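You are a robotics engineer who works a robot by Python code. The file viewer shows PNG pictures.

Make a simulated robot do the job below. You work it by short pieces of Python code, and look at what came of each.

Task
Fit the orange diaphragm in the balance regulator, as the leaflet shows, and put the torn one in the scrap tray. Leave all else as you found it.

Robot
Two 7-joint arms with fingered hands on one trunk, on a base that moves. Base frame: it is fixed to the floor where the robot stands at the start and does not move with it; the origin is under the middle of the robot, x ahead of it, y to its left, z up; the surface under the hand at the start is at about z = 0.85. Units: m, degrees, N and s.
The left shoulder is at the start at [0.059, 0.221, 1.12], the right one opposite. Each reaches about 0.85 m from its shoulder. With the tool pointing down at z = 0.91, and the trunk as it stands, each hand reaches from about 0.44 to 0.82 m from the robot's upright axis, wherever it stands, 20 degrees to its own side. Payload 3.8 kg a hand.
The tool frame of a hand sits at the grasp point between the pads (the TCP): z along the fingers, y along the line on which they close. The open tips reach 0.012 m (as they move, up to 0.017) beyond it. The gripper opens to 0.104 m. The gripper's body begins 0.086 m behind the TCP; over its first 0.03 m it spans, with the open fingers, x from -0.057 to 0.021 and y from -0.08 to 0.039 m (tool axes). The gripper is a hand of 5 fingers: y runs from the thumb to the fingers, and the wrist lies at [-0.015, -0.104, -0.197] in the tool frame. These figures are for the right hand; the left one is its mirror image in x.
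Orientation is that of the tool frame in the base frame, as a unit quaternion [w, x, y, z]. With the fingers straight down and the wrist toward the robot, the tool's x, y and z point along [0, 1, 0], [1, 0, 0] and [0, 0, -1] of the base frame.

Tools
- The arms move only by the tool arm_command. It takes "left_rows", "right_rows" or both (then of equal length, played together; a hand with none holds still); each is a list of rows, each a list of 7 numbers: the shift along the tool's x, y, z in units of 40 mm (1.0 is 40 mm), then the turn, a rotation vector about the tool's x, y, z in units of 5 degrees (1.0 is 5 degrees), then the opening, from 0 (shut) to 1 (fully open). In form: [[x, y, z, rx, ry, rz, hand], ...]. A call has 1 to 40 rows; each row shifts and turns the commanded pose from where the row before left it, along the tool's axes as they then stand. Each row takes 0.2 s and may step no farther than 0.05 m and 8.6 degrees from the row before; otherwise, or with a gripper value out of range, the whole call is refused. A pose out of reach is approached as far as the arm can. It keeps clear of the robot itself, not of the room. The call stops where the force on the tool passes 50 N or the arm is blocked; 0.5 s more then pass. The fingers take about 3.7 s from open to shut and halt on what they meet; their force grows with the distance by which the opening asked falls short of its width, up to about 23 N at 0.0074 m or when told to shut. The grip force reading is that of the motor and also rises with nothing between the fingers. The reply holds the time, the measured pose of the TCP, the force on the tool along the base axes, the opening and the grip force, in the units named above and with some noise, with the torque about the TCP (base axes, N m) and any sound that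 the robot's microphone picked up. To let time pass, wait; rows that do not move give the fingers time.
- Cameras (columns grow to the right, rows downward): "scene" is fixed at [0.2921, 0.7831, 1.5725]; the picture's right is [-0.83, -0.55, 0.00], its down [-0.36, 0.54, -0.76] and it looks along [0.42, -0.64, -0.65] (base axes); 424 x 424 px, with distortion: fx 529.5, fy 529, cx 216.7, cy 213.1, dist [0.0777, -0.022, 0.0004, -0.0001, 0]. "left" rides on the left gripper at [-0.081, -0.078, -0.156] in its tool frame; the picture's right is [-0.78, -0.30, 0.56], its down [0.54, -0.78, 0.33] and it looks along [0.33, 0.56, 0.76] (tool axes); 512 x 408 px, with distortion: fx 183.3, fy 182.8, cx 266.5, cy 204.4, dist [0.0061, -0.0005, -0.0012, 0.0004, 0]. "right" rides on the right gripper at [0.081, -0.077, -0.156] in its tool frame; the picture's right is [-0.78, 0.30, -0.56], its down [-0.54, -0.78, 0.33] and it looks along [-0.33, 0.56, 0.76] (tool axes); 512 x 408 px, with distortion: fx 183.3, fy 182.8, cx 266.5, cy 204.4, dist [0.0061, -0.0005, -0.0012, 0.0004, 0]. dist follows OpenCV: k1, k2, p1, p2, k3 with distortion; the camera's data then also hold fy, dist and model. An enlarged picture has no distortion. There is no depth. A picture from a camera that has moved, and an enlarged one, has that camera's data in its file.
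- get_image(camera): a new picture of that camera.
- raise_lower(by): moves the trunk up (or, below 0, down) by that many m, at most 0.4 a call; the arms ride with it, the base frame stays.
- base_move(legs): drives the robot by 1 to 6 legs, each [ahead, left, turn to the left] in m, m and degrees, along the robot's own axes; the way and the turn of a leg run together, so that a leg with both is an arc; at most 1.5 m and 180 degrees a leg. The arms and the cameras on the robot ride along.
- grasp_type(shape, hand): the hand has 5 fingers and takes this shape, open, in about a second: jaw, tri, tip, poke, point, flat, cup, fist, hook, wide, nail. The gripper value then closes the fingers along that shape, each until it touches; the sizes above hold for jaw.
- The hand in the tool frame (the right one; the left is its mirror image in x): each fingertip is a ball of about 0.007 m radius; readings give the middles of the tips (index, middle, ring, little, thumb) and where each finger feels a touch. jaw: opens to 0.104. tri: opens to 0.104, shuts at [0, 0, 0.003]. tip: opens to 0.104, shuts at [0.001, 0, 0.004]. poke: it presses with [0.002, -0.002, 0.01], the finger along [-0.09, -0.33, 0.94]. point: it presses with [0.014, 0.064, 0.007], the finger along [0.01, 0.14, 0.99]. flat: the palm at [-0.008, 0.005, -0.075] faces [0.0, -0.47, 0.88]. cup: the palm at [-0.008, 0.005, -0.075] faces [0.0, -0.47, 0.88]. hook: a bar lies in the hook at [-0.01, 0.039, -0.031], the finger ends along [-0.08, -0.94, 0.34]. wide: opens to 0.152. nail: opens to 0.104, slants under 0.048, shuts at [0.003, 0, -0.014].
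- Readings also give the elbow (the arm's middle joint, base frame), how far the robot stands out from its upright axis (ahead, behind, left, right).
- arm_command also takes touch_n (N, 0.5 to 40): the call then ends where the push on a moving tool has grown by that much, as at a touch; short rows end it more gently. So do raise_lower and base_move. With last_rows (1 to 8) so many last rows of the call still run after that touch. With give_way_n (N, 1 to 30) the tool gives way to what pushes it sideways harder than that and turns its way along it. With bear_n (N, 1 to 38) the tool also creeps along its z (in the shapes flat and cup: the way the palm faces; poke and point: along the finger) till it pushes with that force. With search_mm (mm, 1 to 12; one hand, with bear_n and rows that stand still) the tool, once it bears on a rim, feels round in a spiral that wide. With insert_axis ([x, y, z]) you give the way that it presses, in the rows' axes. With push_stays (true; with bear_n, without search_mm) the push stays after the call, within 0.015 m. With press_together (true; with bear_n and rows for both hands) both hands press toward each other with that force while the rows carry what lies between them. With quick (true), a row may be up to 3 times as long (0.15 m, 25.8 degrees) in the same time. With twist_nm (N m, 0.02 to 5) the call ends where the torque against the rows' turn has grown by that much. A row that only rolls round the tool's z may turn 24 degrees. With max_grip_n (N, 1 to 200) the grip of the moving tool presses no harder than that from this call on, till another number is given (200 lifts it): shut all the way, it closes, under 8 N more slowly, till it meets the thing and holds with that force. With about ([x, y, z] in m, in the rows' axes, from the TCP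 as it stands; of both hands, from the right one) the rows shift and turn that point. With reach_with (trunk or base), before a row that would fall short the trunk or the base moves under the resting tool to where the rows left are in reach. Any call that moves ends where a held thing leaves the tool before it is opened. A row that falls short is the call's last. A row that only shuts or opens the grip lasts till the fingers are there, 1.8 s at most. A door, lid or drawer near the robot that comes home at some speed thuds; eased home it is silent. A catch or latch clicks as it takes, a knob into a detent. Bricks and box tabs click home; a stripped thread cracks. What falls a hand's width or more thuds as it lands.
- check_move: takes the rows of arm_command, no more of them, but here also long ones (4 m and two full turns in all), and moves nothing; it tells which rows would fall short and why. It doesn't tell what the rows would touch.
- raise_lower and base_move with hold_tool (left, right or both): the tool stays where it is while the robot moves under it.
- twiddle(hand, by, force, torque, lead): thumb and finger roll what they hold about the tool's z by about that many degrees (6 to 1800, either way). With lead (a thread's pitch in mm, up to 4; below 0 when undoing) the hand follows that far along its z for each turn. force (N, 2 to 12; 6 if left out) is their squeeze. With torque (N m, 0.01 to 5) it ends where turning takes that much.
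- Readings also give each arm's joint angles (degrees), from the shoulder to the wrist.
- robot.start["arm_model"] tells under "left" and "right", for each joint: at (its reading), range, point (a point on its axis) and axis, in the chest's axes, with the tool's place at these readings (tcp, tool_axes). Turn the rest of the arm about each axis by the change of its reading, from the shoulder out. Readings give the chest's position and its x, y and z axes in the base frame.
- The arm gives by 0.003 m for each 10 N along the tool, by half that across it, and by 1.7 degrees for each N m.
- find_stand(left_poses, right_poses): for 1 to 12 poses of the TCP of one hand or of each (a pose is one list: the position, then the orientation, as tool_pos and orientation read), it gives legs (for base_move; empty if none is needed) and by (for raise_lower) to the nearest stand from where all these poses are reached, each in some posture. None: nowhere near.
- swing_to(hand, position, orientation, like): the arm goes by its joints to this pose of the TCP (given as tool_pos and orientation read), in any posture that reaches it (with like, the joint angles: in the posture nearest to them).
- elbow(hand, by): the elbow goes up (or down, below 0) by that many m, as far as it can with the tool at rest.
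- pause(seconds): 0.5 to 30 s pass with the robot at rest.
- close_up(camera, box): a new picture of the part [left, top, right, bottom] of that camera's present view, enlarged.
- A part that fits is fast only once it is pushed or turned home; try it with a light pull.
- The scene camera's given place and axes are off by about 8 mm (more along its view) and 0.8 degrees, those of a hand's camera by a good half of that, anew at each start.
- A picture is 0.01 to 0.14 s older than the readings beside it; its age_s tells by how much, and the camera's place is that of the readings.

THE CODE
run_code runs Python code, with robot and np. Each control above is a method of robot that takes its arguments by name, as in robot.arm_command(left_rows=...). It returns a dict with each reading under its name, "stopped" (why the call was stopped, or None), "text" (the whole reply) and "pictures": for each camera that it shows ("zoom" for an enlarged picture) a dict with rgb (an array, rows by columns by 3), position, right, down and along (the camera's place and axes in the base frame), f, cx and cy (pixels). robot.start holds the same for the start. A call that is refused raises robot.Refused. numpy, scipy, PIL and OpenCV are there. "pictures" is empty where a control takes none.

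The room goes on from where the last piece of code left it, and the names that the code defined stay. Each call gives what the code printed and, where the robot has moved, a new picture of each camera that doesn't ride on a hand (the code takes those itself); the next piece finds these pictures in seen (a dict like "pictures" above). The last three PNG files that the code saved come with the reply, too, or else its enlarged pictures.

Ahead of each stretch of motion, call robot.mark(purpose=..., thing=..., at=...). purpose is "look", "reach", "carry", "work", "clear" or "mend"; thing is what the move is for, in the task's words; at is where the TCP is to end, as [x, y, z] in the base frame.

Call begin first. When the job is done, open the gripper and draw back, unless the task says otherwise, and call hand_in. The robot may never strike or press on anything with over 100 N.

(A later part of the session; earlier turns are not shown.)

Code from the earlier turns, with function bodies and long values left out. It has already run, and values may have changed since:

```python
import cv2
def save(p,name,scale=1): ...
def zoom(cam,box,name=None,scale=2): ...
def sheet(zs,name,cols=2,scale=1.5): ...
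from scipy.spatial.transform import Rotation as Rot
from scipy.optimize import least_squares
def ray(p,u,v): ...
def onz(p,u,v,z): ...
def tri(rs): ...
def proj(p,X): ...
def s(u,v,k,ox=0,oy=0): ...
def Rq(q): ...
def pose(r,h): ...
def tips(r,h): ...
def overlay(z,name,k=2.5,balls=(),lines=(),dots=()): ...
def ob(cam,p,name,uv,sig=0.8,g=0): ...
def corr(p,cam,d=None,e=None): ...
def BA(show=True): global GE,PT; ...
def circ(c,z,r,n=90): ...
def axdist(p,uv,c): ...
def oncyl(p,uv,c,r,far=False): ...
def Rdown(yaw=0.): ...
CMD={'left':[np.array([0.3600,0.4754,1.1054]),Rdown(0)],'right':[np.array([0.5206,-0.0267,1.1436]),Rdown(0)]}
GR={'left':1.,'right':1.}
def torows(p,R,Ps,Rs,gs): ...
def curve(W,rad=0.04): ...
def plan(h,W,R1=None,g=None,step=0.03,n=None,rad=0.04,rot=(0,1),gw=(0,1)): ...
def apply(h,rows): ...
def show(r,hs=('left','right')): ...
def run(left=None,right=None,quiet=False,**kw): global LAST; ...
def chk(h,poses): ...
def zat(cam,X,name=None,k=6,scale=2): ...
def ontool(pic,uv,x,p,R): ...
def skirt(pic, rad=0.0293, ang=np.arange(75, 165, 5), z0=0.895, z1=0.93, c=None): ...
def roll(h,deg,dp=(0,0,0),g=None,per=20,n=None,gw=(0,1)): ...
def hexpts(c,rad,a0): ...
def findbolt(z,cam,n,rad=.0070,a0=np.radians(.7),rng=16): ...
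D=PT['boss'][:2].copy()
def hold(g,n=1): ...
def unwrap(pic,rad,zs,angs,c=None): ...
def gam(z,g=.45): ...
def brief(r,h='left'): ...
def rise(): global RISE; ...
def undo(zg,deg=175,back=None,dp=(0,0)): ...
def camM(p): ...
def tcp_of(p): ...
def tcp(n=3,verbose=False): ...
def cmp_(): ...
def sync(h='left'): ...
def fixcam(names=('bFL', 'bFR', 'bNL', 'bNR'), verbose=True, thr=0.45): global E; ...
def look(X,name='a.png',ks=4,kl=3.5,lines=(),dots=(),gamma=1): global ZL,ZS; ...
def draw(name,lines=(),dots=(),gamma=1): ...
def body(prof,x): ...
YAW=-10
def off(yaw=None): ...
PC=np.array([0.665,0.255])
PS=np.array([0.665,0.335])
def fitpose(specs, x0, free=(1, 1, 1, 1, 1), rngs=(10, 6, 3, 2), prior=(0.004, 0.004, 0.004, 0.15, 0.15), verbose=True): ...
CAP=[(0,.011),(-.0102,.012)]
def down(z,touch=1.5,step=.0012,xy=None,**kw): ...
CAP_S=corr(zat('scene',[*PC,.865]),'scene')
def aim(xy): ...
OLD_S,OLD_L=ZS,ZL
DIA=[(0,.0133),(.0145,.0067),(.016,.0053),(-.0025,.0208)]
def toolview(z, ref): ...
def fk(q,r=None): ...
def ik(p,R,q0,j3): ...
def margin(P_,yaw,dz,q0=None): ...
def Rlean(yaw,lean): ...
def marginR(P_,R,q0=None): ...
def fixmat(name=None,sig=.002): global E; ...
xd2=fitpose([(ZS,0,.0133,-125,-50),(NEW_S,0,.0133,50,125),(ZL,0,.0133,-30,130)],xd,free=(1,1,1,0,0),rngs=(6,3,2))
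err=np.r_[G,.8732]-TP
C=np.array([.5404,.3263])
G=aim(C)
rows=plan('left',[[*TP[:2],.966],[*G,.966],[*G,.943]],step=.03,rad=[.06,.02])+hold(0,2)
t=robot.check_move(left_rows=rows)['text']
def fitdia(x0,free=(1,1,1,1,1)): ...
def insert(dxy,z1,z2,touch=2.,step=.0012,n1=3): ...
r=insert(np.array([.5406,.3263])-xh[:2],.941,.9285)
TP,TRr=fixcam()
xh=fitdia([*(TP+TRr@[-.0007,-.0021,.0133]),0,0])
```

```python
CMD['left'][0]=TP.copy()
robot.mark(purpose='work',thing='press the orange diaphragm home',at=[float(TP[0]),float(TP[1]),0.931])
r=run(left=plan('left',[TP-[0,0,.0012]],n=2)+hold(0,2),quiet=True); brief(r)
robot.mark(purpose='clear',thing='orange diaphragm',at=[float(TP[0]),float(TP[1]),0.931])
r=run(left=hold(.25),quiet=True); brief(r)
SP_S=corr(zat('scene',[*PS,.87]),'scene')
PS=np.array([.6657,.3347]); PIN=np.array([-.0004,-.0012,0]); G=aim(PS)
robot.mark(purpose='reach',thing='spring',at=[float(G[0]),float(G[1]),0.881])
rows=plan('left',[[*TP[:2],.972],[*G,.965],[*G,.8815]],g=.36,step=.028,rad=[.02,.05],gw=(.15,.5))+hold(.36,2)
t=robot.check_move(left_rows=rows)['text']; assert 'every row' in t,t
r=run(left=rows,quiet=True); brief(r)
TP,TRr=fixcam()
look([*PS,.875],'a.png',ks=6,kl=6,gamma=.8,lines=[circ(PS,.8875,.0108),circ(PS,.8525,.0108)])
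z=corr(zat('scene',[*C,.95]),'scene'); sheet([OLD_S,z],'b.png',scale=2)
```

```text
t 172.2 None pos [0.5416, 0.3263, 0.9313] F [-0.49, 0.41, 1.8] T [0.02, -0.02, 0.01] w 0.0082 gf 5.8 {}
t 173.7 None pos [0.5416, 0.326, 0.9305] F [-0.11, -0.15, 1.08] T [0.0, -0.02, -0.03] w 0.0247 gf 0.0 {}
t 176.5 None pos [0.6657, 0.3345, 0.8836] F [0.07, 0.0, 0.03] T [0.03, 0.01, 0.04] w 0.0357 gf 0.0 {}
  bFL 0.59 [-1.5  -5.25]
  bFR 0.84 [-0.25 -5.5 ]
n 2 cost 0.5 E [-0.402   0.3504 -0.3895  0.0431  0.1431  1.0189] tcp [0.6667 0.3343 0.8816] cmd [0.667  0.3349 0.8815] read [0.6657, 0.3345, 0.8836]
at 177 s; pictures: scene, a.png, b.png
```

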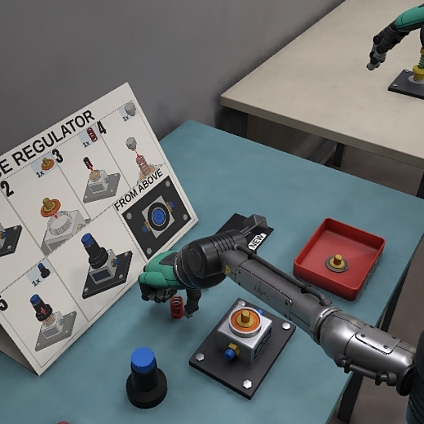

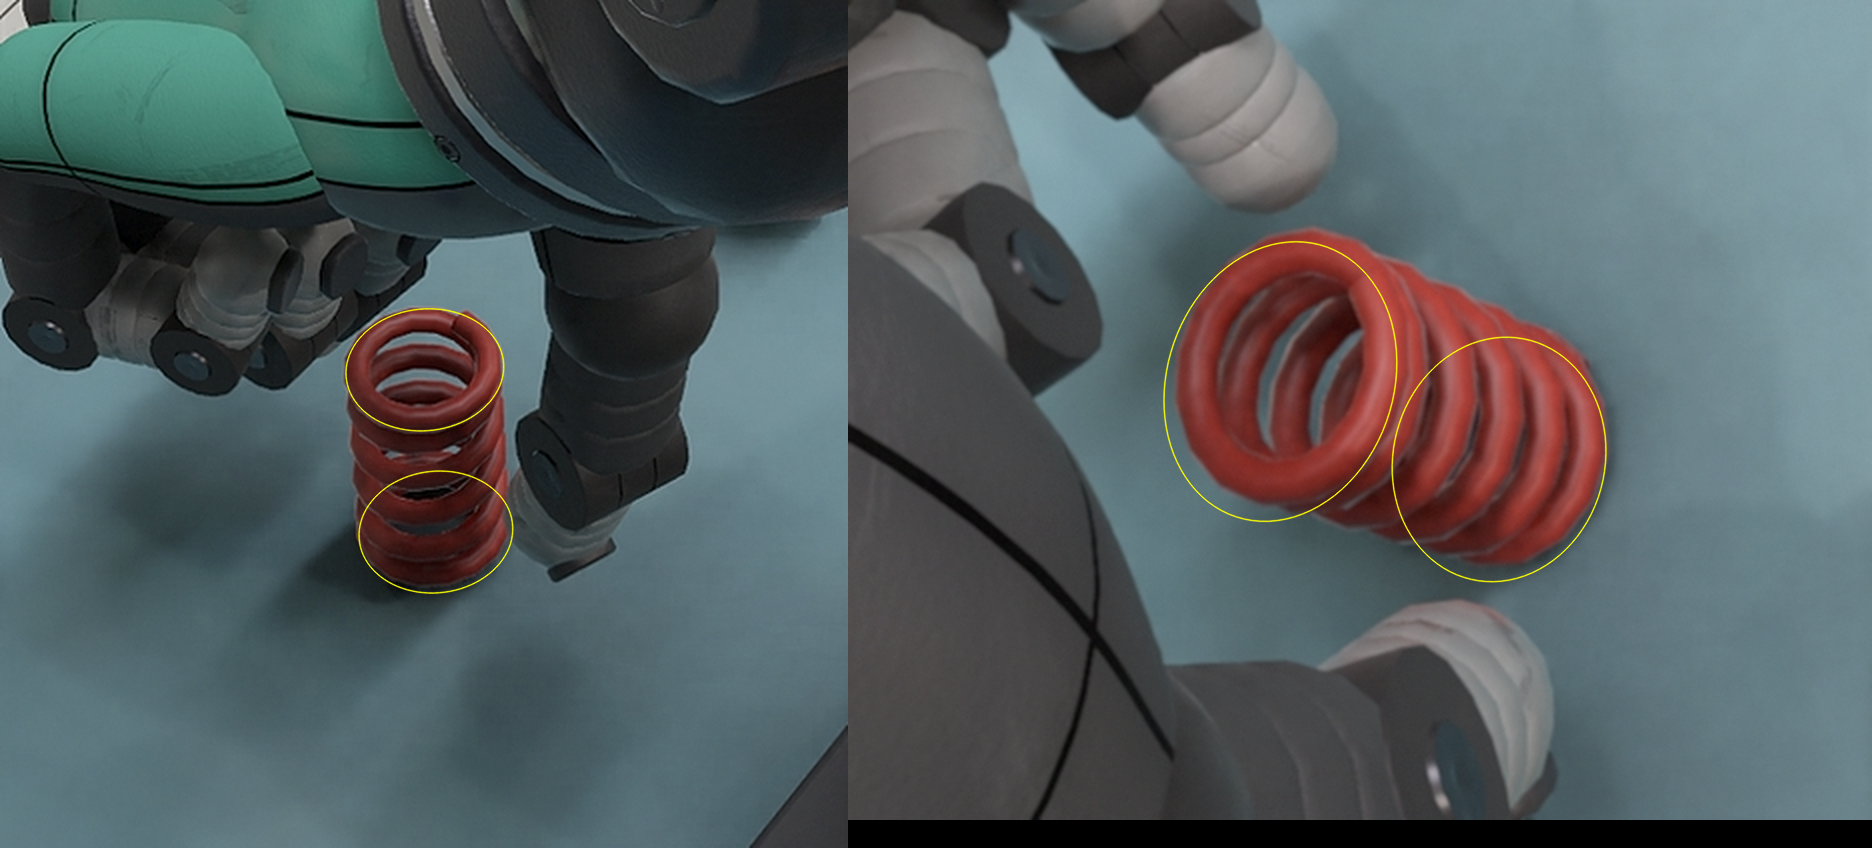

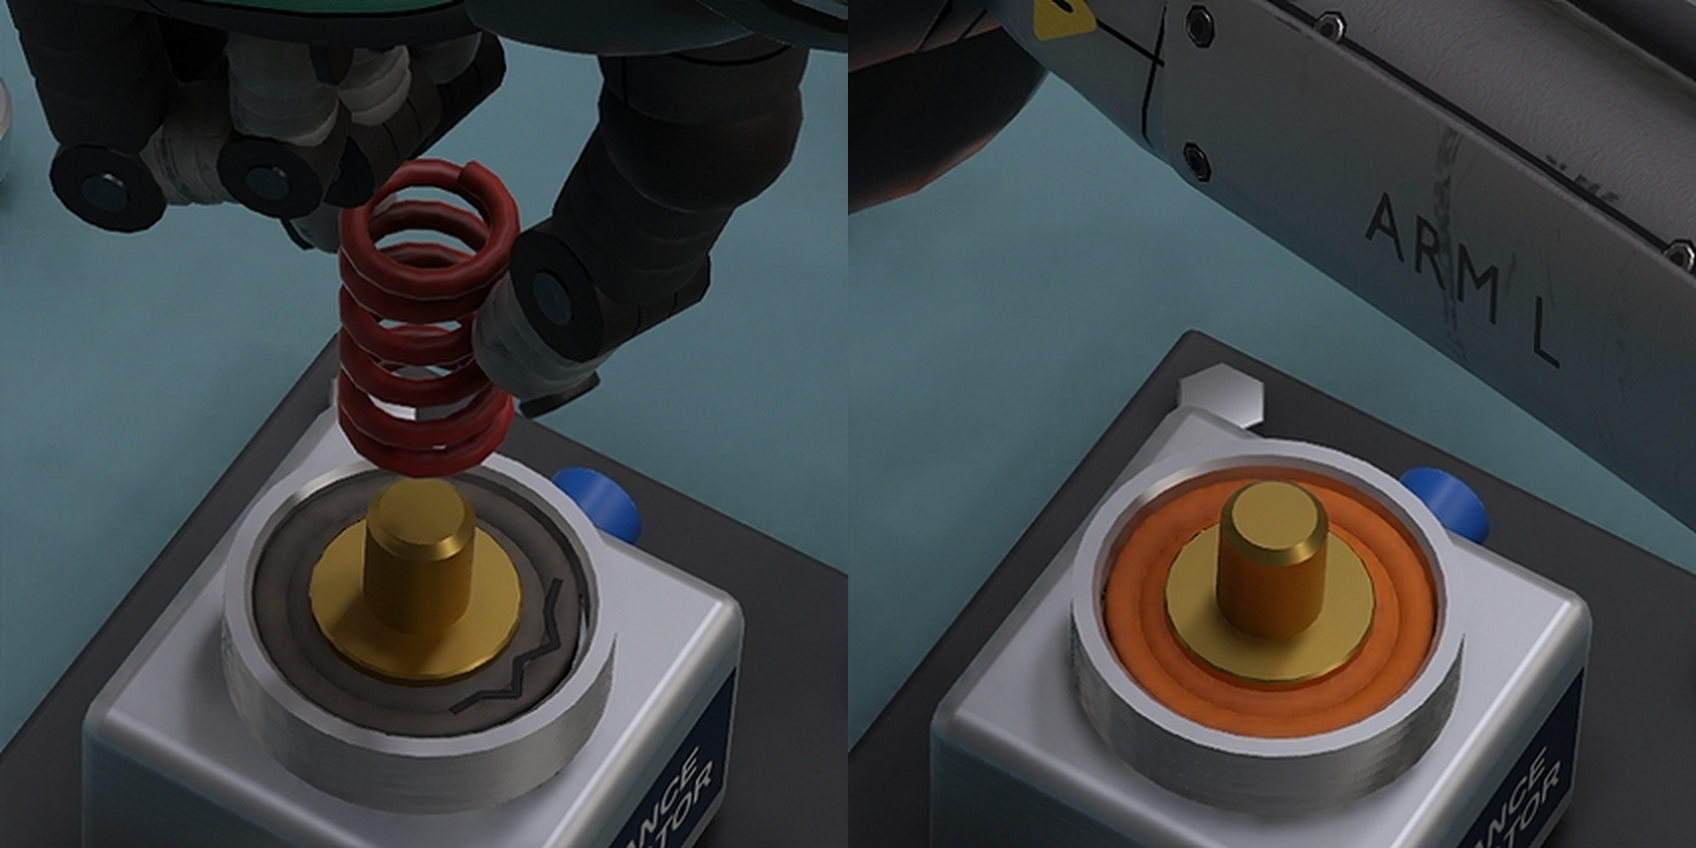

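```python
NEWIN_S=z
xs=fitpose([(z,0,.0133,-125,-60),(z,0,.0133,60,125)],[*C,.9175,0,0],free=(1,1,0,0,0),rngs=(4,3,2))
r=run(left=hold(0,1),max_grip_n=6,quiet=True); brief(r)
if r['left_grasp_force']<4: r=run(left=hold(0,3),quiet=True); brief(r)
print(r['left_touch'],r['left_fingertips'])
assert r['left_grasp_force']>4
CMD['left'][0]=TP.copy(); PIN=np.array([-.0007,-.001,0]); G=aim(xs[:2])
robot.mark(purpose='carry',thing='spring onto the orange diaphragm',at=[float(G[0]),float(G[1]),0.948])
rows=plan('left',[[*TP[:2],.992],[*G,.992],[*G,.972]],step=.026,rad=[.06,.02])+hold(0,2)
r=run(left=rows,quiet=True); brief(r)
TP,TRr=fixcam()
SPR=[(.0015,.0105),(.0365,.0105)]
xsp=[*(TP+TRr@[-.0007,-.001,.0306]),0,0]
look([*C,.95],'a.png',ks=6,kl=6,gamma=.8,lines=body(SPR,xsp)+body(DIA[:1],xs))
```

```text
pos [0.5406 0.326  0.9175] tilt deg [0. 0.] med res 0.57
t 178.0 None pos [0.6656, 0.3345, 0.8838] F [0.01, -0.09, 0.32] T [-0.03, 0.0, -0.03] w 0.0127 gf 6.1 {}
[[-0.0012, 0.009, 0.0052], None, None, None, [0.0001, -0.012, 0.0027]] [[-0.0013, 0.0138, 0.0058], [0.0085, -0.003, -0.052], [0.0247, -0.0073, -0.0599], [0.0363, -0.0077, -0.0656], [-0.0006, -0.0175, 0.0028]]
t 181.0 None pos [0.5398, 0.3253, 0.9708] F [-0.14, 0.02, -0.48] T [0.01, 0.0, 0.0] w 0.0124 gf 6.4 {}
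  bFL 0.05 [21.75 -8.5 ]
  bFR 0.62 [ 2.5  -0.25]
  bNL 0.74 [ 3.   -1.25]
  bNR 0.93 [ 1.5 -1. ]
n 3 cost 1.0 E [-0.1084  0.3085  0.7359  0.3558 -0.1996 -0.1338] tcp [0.5412 0.3258 0.9706] cmd [0.5417 0.3265 0.972 ] read [0.5398, 0.3253, 0.9708]
at 181 s; pictures: scene, a.png
```

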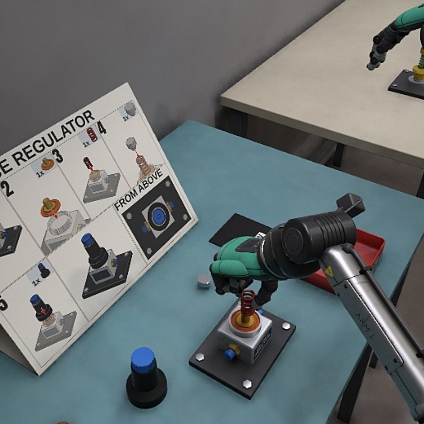

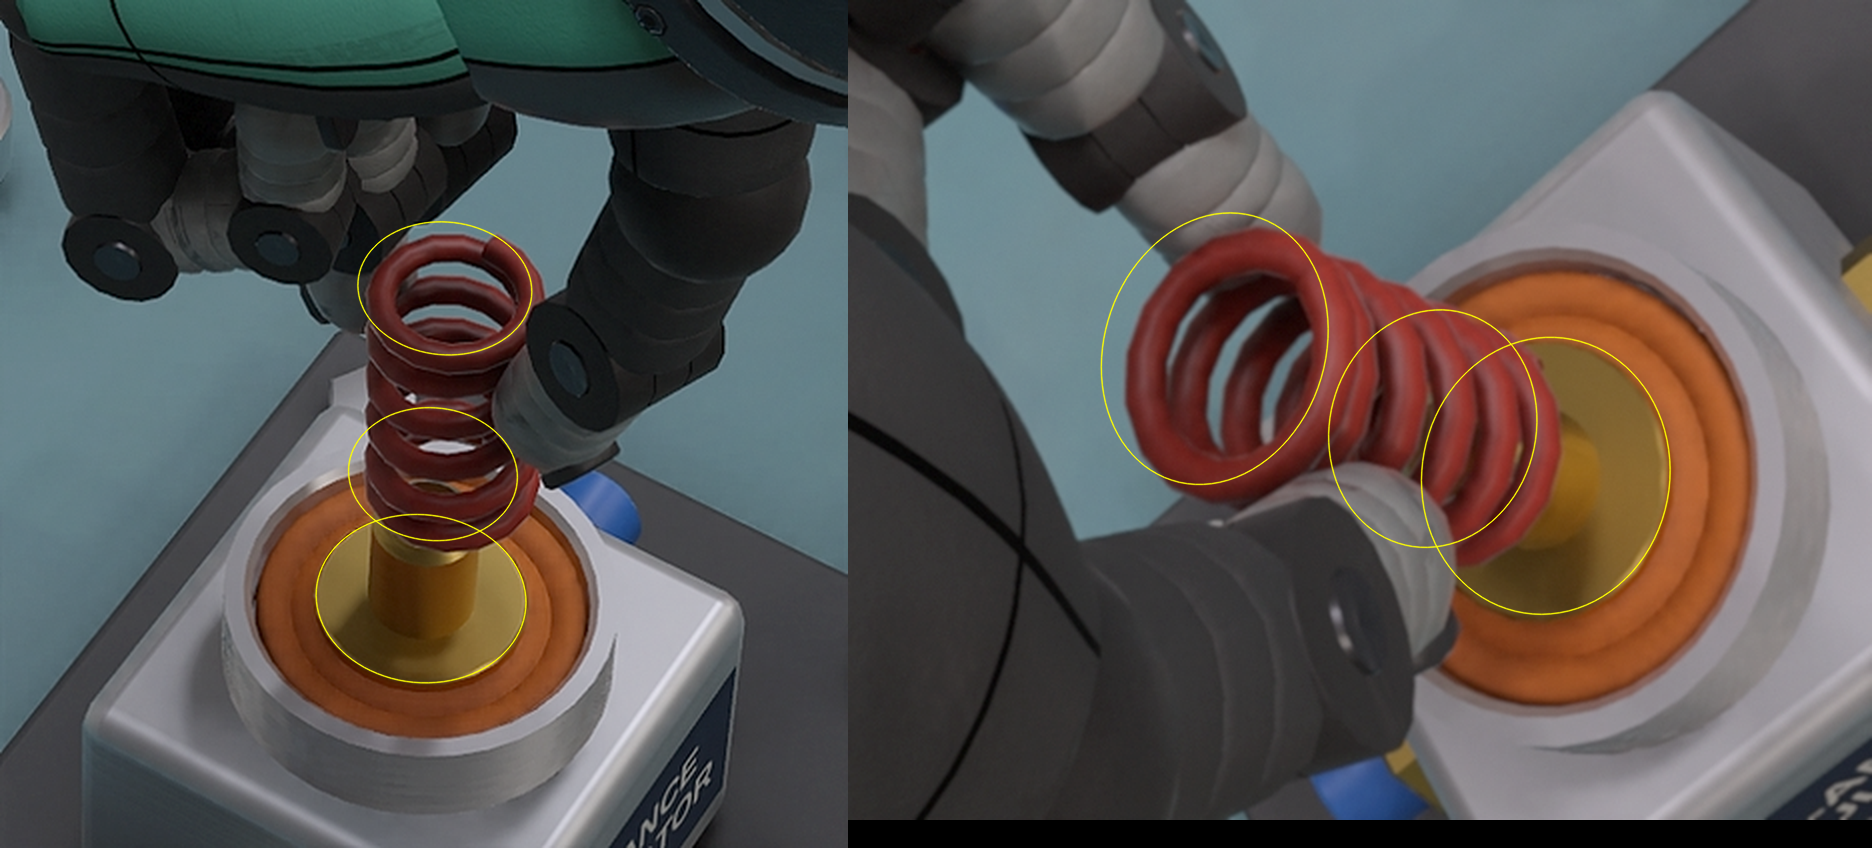

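```python
def redmask(z):
    a=cv2.GaussianBlur(z['rgb'].astype(np.float32),(0,0),.7); R_,G_,B_=a[...,0],a[...,1],a[...,2]
    m=((R_>1.7*G_)&(R_>30)&((G_-B_)<.11*(R_-B_))).astype(np.uint8); m=cv2.morphologyEx(m,cv2.MORPH_OPEN,np.ones((4,4),np.uint8)[:3,:3])
    n,l,st_,_=cv2.connectedComponentsWithStats(m); return l==1+np.argmax(st_[1:,4])
def fitspring(views,x0,free=(1,1,1,1,1)):
    t=np.linspace(0,2*np.pi,72); ph=np.linspace(0,2*np.pi,24)
    tor=np.concatenate([np.stack([(.009+.0016*np.cos(p_))*np.cos(t),(.009+.0016*np.cos(p_))*np.sin(t),np.full(72,h+.0016*np.sin(p_))],1) for p_ in ph for h in (.003,.0355)])
    dat=[]
    for z,ang in views:
        v,u=np.nonzero(redmask(z)); d=np.stack([np.cos(np.radians(ang)),np.sin(np.radians(ang))]); dat.append((z,d,(np.stack([u,v],1)@d).max(0)+.5))
    x=np.array(x0,float); fr=np.array(free,bool)
    def f(y):
        xx=x.copy(); xx[fr]=y; X=xx[:3]+tor@Rot.from_rotvec([xx[3],xx[4],0]).as_matrix().T
        return np.concatenate([(proj(z,X)@d).max(0)-h for z,d,h in dat])
    so=least_squares(f,x[fr],loss='soft_l1',x_scale=np.array([.001]*3+[.03]*2)[fr],diff_step=None); x[fr]=so.x
    print('foot',x[:3],'tilt',np.degrees(x[3:]),'res',np.round(so.fun,1)); return x
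fitspring([(SP_S,np.arange(0,360,15))],[*PS,.851,0,0],free=(1,1,0,0,0))
xsp=fitspring([(ZS,np.arange(15,345,15)),(ZL,np.r_[-180:80:15,120:180:15])],xsp); print('in tool',TRr.T@(xsp[:3]-TP))
draw('a.png',body([(.003,.0106),(.0355,.0106)],xsp),gamma=.8)
sheet([{'rgb':(z['rgb']*(.25+.75*redmask(z)[...,None])).astype(np.uint8)} for z in (ZS,ZL)],'b.png')
```

```text
foot [0.6663 0.3343 0.851 ] tilt [0. 0.] res [-0.3 -0.8 -0.6 -0.3 -0.7 -1.2 -0.4 -1.1 -1.5 -0.8 -0.8 -1.1 -0.2 -1.4 -0.9 -0.7 -0.8 -0.6  0.1 -1.8 -2.6 -2.2 -1.1 -1.1]
foot [0.5377 0.3245 0.9386] tilt [-0.6129  2.2043] res [-0.5 -0.3  0.5 -0.3 -0.5 -0.2 -1.1 -1.1 -0.5 -0.7 -0.8 -0.6 -0.5 -1.3 -0.9 -0.8 -0.3  1.1 -2.3 -3.  -2.4 -2.2  0.9  0.1  0.4 -0.1  0.1  0.4  0.1
 -0.8 -2.  -0.9 -0.9  0.1  0.7  0.7 -0.3 -0.3 -0.5 -0.1 -1.5 -0.4 -1.1 -0. ]
in tool [-0.002  -0.0035  0.0319]
at 181 s; pictures: a.png, b.png
```

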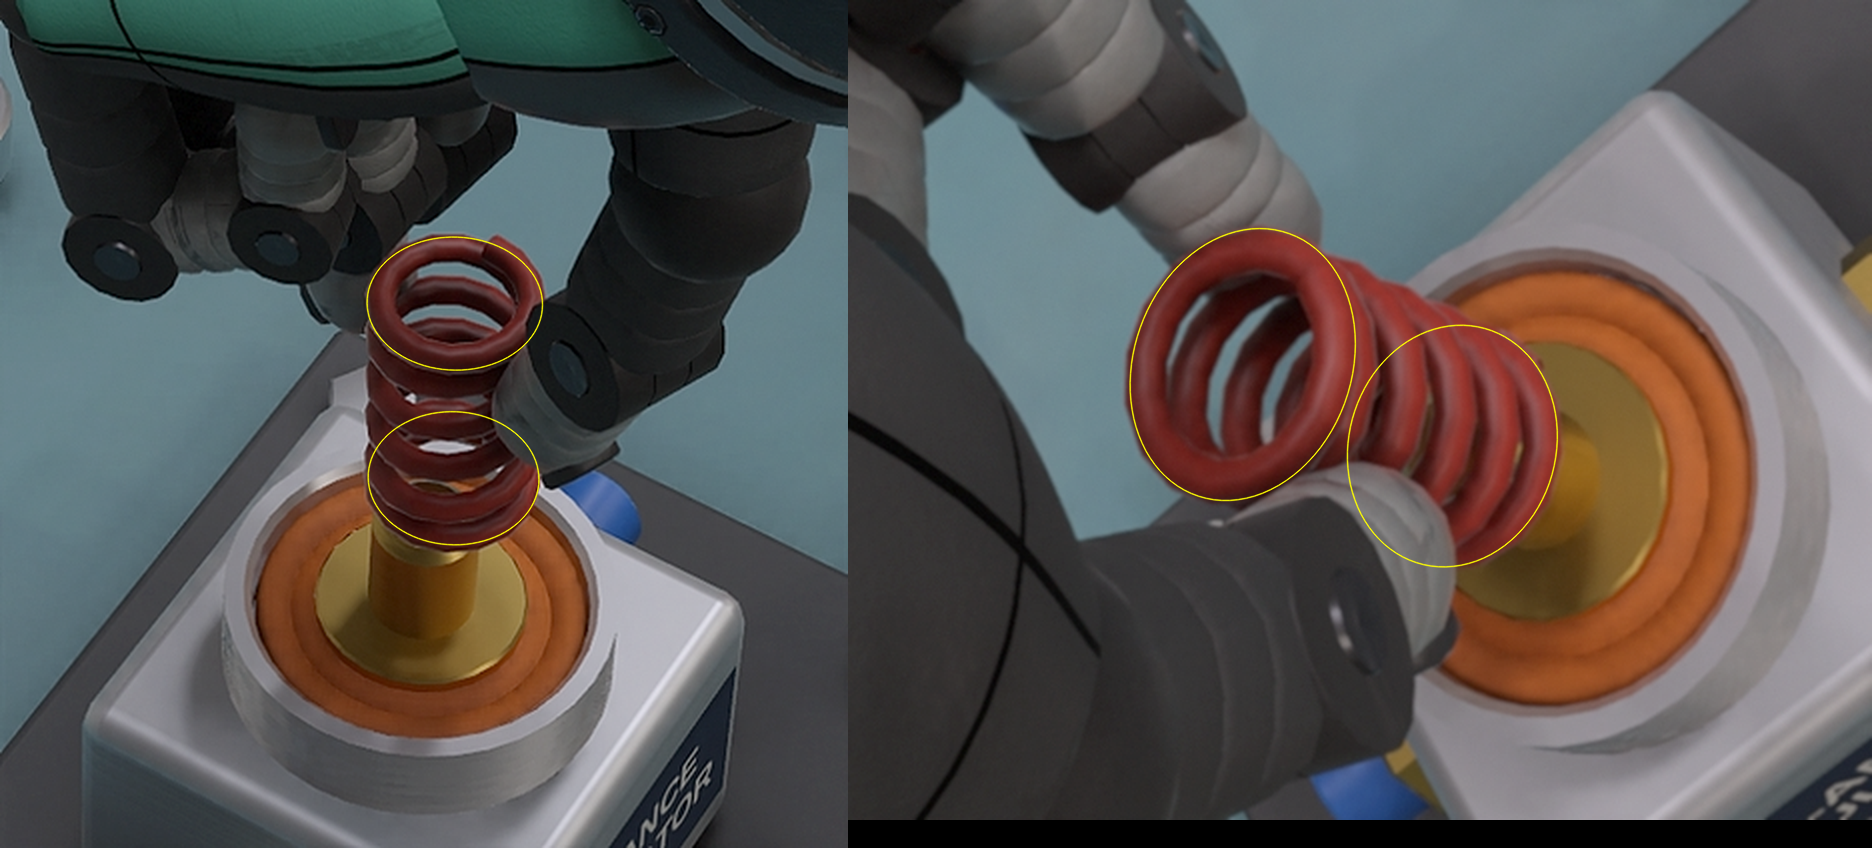

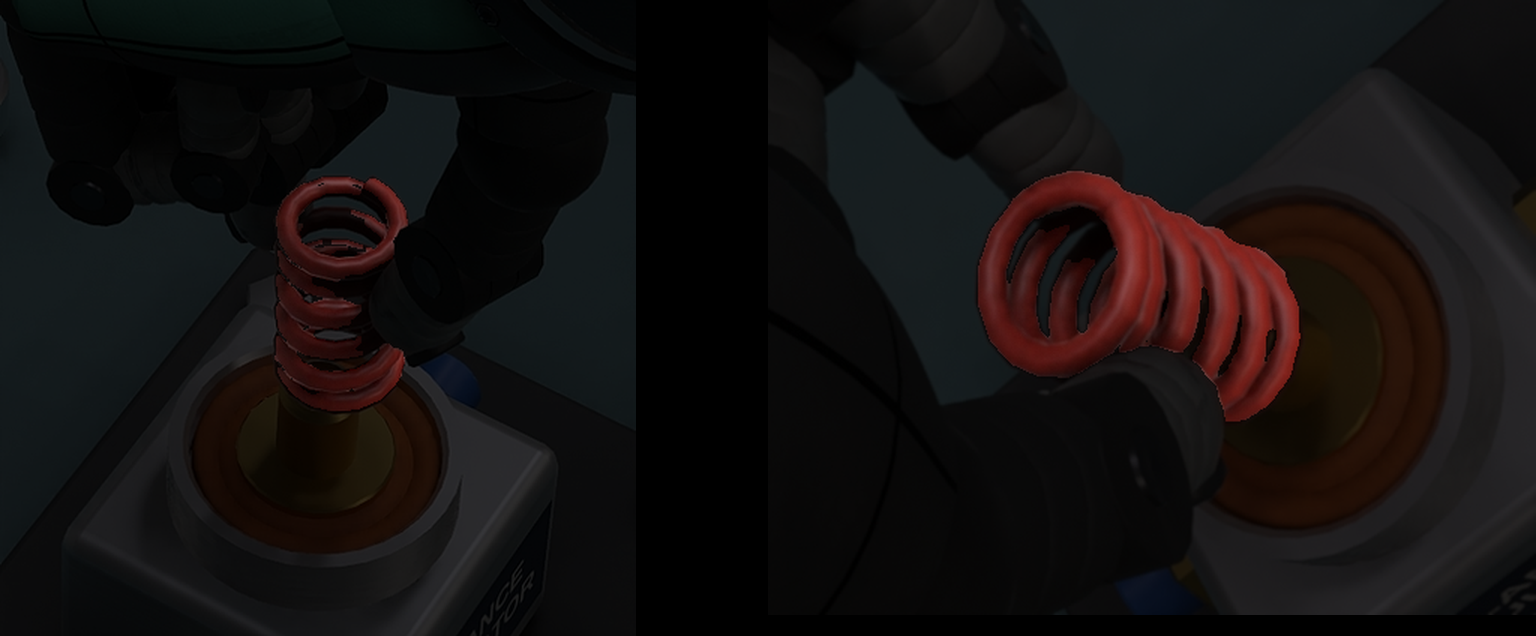

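```python
def align(x,target,n=3,tilt=1.):
    # move the hand so that the held part's reference point x[:3] goes to target and its lean goes away
    Rw=Rot.from_rotvec([-x[3]*tilt,-x[4]*tilt,0]).as_matrix(); p,R=CMD['left']
    return plan('left',[np.array(target)+Rw@(p-np.array(x[:3]))],R1=Rw@R,n=n)
CMD['left'][0]=TP.copy()
r=run(left=align(xsp,[*xs[:2],.936],tilt=.9)+hold(0,1),quiet=True); brief(r)
TP,TRr=fixcam(verbose=False); look([*C,.95],'a.png',ks=6,kl=6,gamma=.8)
VS=lambda:[(ZS,np.arange(15,345,15)),(ZL,np.r_[-180:80:15,120:180:15])]
xsp=fitspring(VS(),[*xs[:2],.936,0,0]); d=xs[:2]-xsp[:2]; print(d)
assert np.abs(d).max()<.002
CMD['left'][0]=TP.copy(); zend=TP[2]-(xsp[2]-.9175)
r=insert(d*.8,TP[2]-.002,zend-.003,touch=2,step=.0016); print('expected',zend)
TP,TRr=fixcam(); look([*C,.94],'a.png',ks=6,kl=6,gamma=.8)
xsp=fitspring([(ZS,np.r_[15:170:15,280:345:15]),VS()[1]],[*xs[:2],.918,0,0])
```

```text
t 181.9 None pos [0.5418, 0.3261, 0.9687] F [0.5, -0.3, -0.6] T [0.02, -0.01, 0.0] w 0.0124 gf 5.7 {}
foot [0.5406 0.3251 0.9362] tilt [0.0468 0.2856] res [-0.8 -0.1 -0.2  0.2 -0.5 -0.4 -1.5 -1.5 -1.1 -0.8 -1.  -0.1 -1.  -0.1  2.2  0.5 -0.1  1.4 -2.  -2.7 -2.6 -1.9  0.6 -0.4  0.  -0.7 -0.4  0.  -0.5
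 -1.  -2.4 -2.  -1.7 -0.2  0.6  0.6 -0.  -0.1 -0.6 -0.5 -1.3 -0.4 -1.2 -0.1]
[-0.0001  0.0009]
stopped: stopped in row 16 (left hand): the force on the tool changed by as much as was asked; the commanded pose now lies on the row's line, as far along as the tool got
time: 185.5
left_tool_pos: [0.5428, 0.328, 0.9501]
left_orientation: [0.008, 0.767, 0.641, 0.019]
left_contact_force: [0.2, 0.2, 1.4]
left_torque: [0.03, 0.03, -0.01]
left_grip_width: 0.0126
left_grasp_force: 5.7
left_shape: tip
left_fingertips: [[-0.0013, 0.0138, 0.0058], [0.0084, -0.0023, -0.059], [0.0249, -0.0042, -0.0656], [0.0361, -0.0066, -0.0701], [-0.0004, -0.018, 0.0031]]
left_touch: [[-0.0009, 0.009, 0.0051], -, -, -, [-0.0008, -0.0124, 0.0027]]
left_joint angles: [-30.1, 77.4, 49.5, 118.6, 71.0, -65.9, 21.1]
left joints allow a turn about the tool's z of: [180.0, -150.0]
chest position: [0.0193, -0.0027, 1.1271]
stopped in row 16 (left hand): the force on the tool changed by as much as was asked; the commanded pose now lies on the row's line, as far along as the tool got
cmd [array([0.5428, 0.328 , 0.9501])]
rows 16
expected 0.9497846240915957
  bFL 0.08 [-18.75   9.75]
  bFR 0.57 [3.75 1.5 ]
  bNL 0.67 [3.25 1.25]
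  bNR 0.91 [3.   1.75]
n 3 cost 1.4 E [ 0.2707  0.1895  0.6346  0.0195 -0.6215  0.4466] tcp [0.5442 0.3275 0.9503] cmd [0.5429 0.3266 0.9501] read [0.5428, 0.328, 0.9501]
foot [0.5413 0.3261 0.9186] tilt [-0.6547  0.8809] res [ 0.7  0.8  0.5 -0.3 -1.2 -0.9 -1.1 -1.9 -1.9 -1.2 -1.1 -0.9 -2.5 -1.8 -0.9 -0.8  0.1 -0.4 -0.1 -0.4 -0.2 -0.  -0.4 -1.  -1.5 -1.1 -0.6 -0.6 -0.1
 -0.1 -0.7 -0.9 -0.5 -0.1 -1.2 -1.  -1.2 -0.3]
at 186 s; pictures: scene, a.png
```

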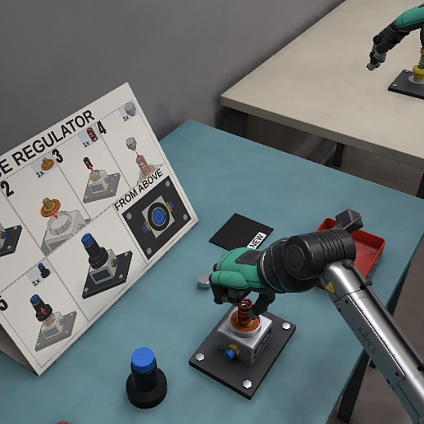

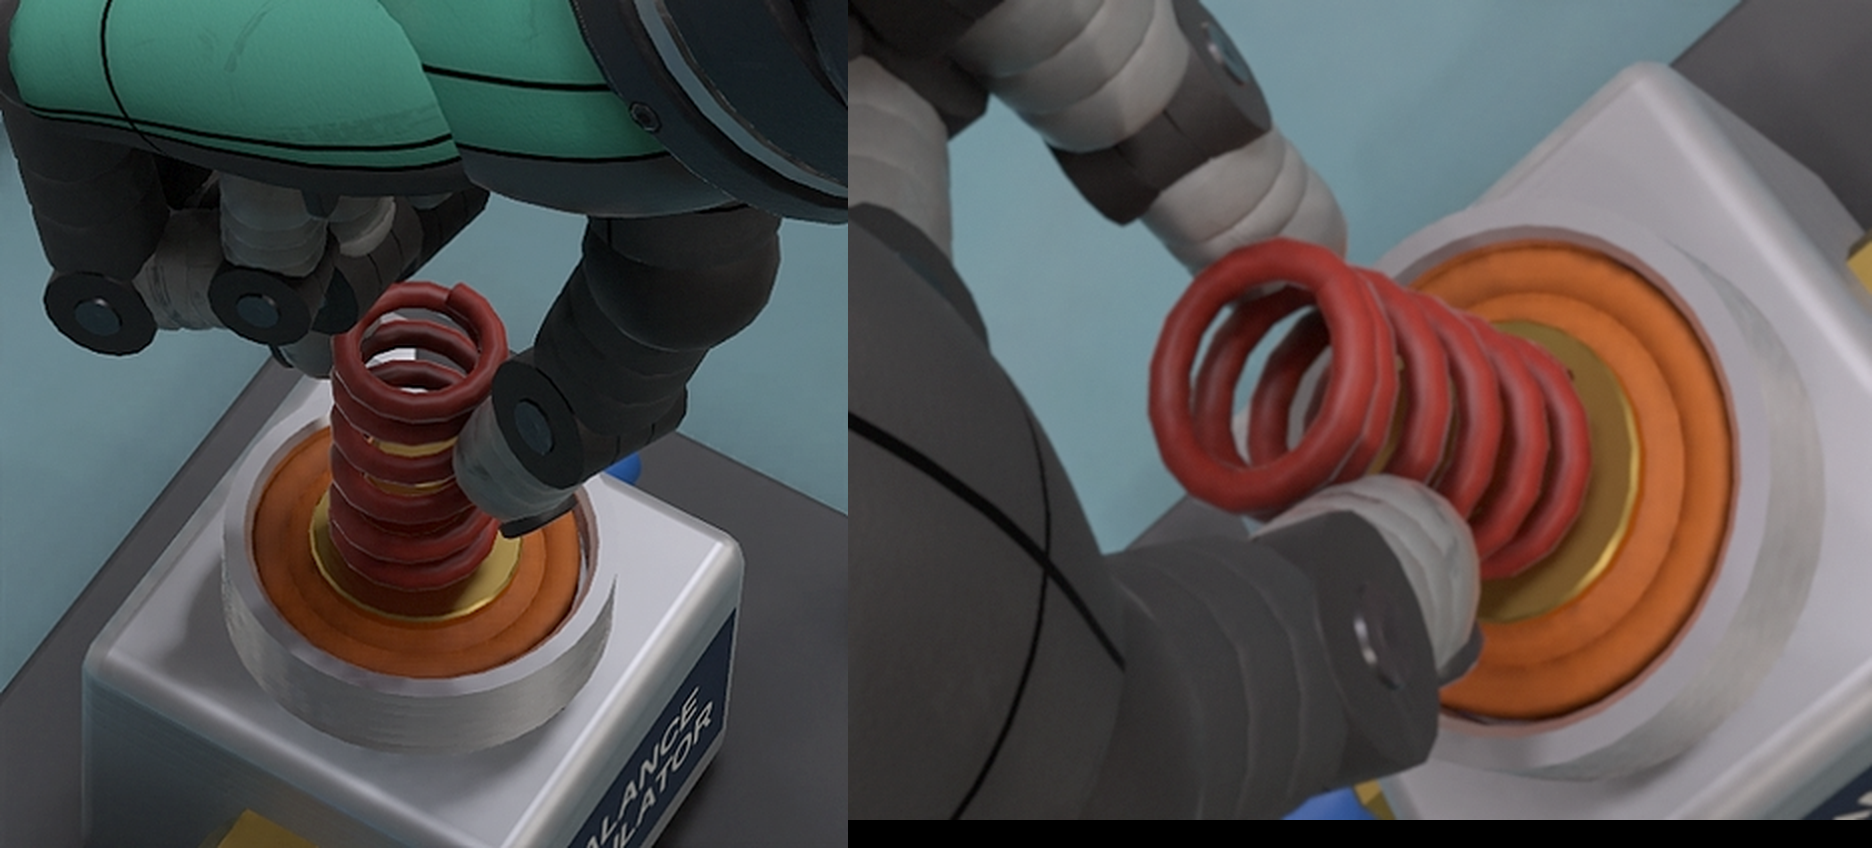

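```python
xc=fitpose([(CAP_S,0,.011,-80,50),(CAP_S,0,.011,140,280)],[.666,.255,.8688,0,0],free=(1,1,0,0,0),rngs=(2,2))
overlay(CAP_S,'b.png',2,lines=body(CAP,xc))
CMD['left'][0]=TP-[0,0,.0004]
robot.mark(purpose='clear',thing='spring',at=[float(TP[0]),float(TP[1]),0.95])
r=run(left=hold(.36),quiet=True); brief(r)
G=xc[:2]-(Rdown(YAW)@[-.0005,-.0013,0])[:2]
robot.mark(purpose='reach',thing='spring cap',at=[float(G[0]),float(G[1]),0.867])
rows=plan('left',[[*TP[:2],.997],[*G,.985],[*G,.868]],R1=Rdown(YAW),step=.028,rad=[.022,.07])+hold(.36,2)
t=robot.check_move(left_rows=rows)['text']; assert 'every row' in t,t
r=run(left=rows,quiet=True); brief(r)
TP,TRr=fixcam()
look([*PC,.865],'a.png',ks=6,kl=6,gamma=.8,lines=body(CAP,xc))
z=corr(zat('scene',[*C,.94],'c.png'),'scene'); xsp=fitspring([(z,np.arange(0,360,15))],[*C,.918,0,0],free=(1,1,0,0,0))
```

```text
pos [0.6658 0.2552 0.8688] tilt deg [0. 0.] med res 0.13
t 187.2 None pos [0.543, 0.3283, 0.9497] F [-0.31, -0.1, 0.16] T [-0.01, -0.04, 0.0] w 0.038 gf 0.1 {}
t 190.8 None pos [0.6667, 0.2575, 0.8686] F [-0.17, -0.3, -0.47] T [-0.04, 0.01, -0.01] w 0.038 gf 0.1 {}
  bFR 0.53 [8.5  0.25]
n 1 cost 0.4 E [ 0.4078  0.7316  0.3265  0.2919 -0.134  -0.0642] tcp [0.668  0.2567 0.8695] cmd [0.6671 0.2555 0.868 ] read [0.6667, 0.2575, 0.8686]
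foot [0.5418 0.3259 0.918 ] tilt [0. 0.] res [-2.   0.4  0.  -0.1 -0.9 -1.3 -0.9 -1.2 -1.2 -1.2 -0.7 -0.7  1.1 -1.3 -1.8 -1.5 -1.5 -0.4  1.  -1.6 -2.7 -2.3 -1.8 -1.4]
at 191 s; pictures: scene, b.png, a.png, c.png
```

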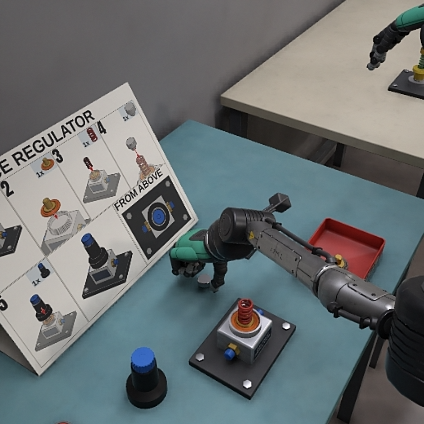

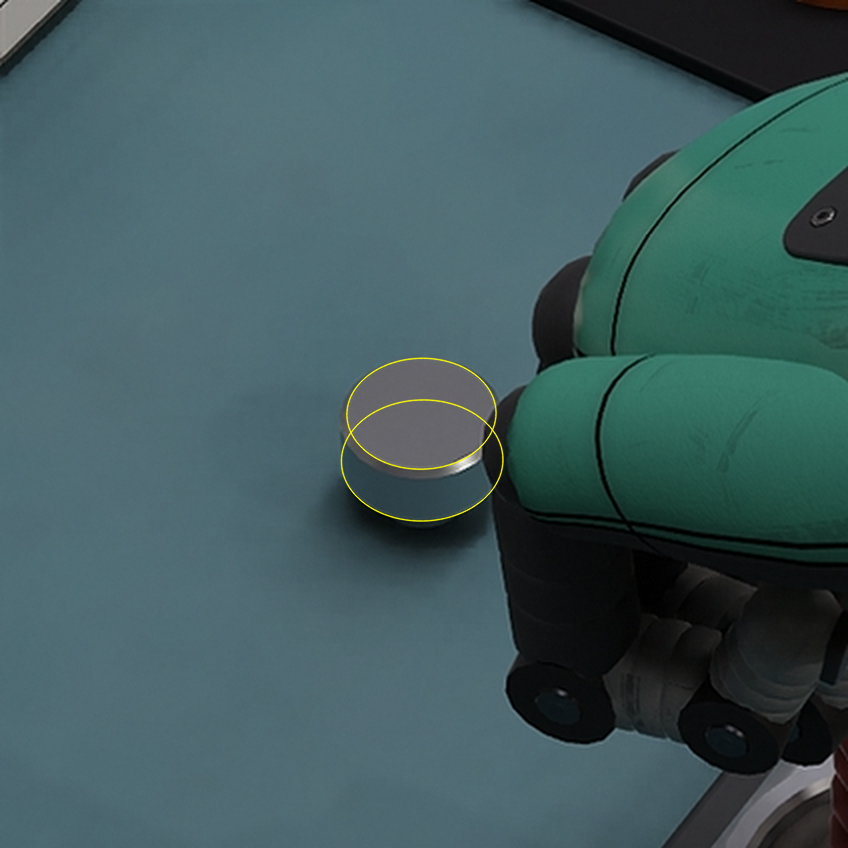

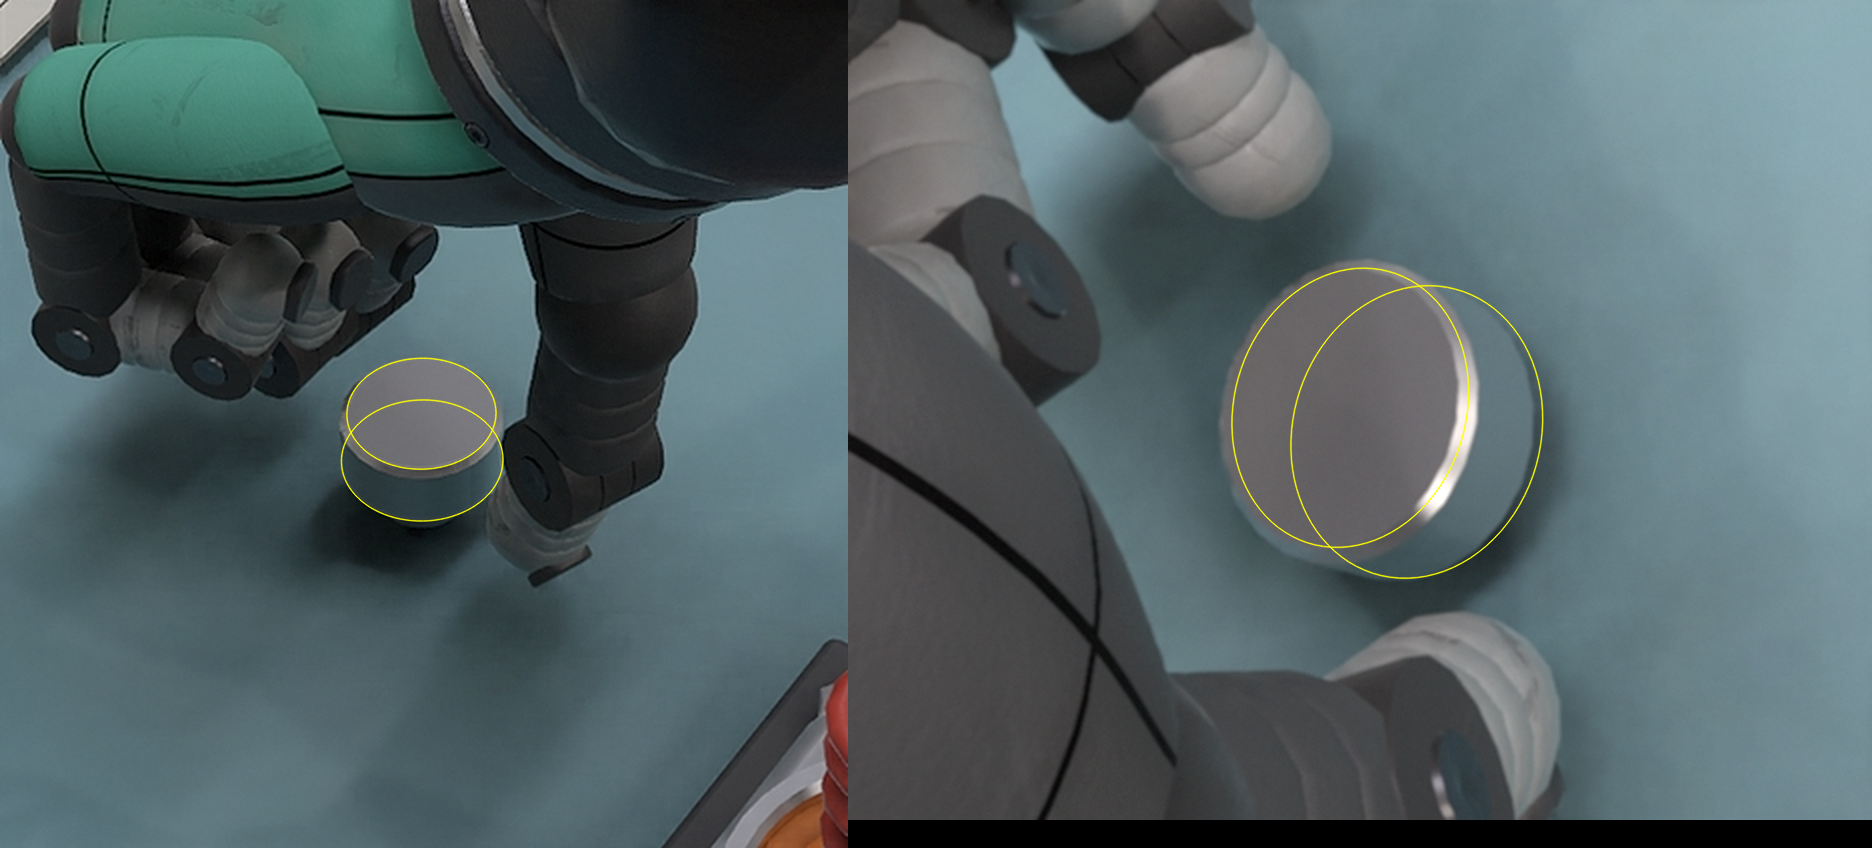

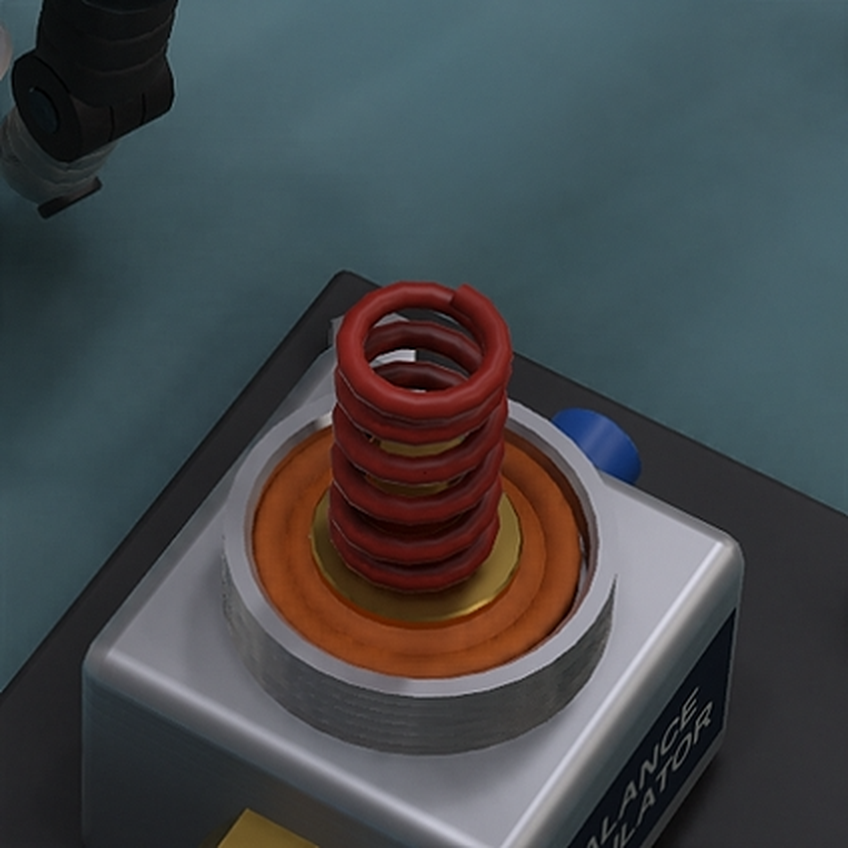

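```python
CMD['left'][0]=np.array([.668,.2565,.8688])
r=run(left=plan('left',[[*G,.866]],g=.31,n=2)+hold(0,1),max_grip_n=6,quiet=True); brief(r)
if r['left_grasp_force']<4: r=run(left=hold(0,3),quiet=True); brief(r)
print(r['left_touch'],r['left_fingertips']); assert r['left_grasp_force']>4
TP,TRr=fixcam(); look([*PC,.865],'b.png',ks=6,kl=6,gamma=.8,lines=body(CAP,xc))
assert abs(r['left_touch'][0][1]-r['left_touch'][4][1]-.0235)<.003
CMD['left'][0]=(CMD['left'][0]+TP)/2; p0=CMD['left'][0]
SPXY=np.array([.5416,.326]); PIN=np.array([-.0005,-.0015,0]); G=aim(SPXY)
robot.mark(purpose='carry',thing='spring cap onto the spring',at=[float(G[0]),float(G[1]),0.963])
rows=plan('left',[[*p0[:2],1.0],[*G,1.0],[*G,.978]],step=.028,rad=[.07,.02])+hold(0,2)
r=run(left=rows,quiet=True); brief(r)
TP,TRr=fixcam(); xc2=[*(TP+TRr@[-.0005,-.0015,-.0028]),0,0]
look([*C,.965],'a.png',ks=6,kl=6,gamma=.8,lines=body(CAP,xc2))
```

```text
t 192.8 None pos [0.6654, 0.2556, 0.8658] F [-0.9, 0.6, -0.2] T [-0.02, -0.01, -0.02] w 0.0208 gf 6.0 {}
[[0.0003, 0.0112, 0.0041], None, None, None, [-0.0001, -0.0117, 0.0029]] [[-0.0003, 0.0162, 0.0042], [0.009, -0.0042, -0.0535], [0.0253, -0.007, -0.0595], [0.0361, -0.0075, -0.0663], [-0.0003, -0.0182, 0.0024]]
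  bFR 0.55 [-2.5  2. ]
n 1 cost 0.1 E [ 0.0305 -0.3033 -0.1424 -0.1199 -0.01   -0.0044] tcp [0.6667 0.2558 0.866 ] cmd [0.6671 0.2555 0.866 ] read [0.6654, 0.2556, 0.8658]
t 195.9 None pos [0.541, 0.326, 0.9787] F [0.1, -0.25, -0.78] T [0.0, -0.02, -0.01] w 0.0207 gf 6.0 {}
  bFL 0.03 [ 1.  -9.5]
  bFR 0.63 [-0.25  3.75]
  bNL 0.74 [-1.    4.75]
  bNR 0.95 [-1.   4.5]
n 3 cost 1.0 E [ 0.4513 -0.5762  0.0371 -0.5044 -0.5616 -0.1897] tcp [0.543  0.3253 0.9783] cmd [0.5432 0.3262 0.978 ] read [0.541, 0.326, 0.9787]
at 196 s; pictures: scene, b.png, a.png
```

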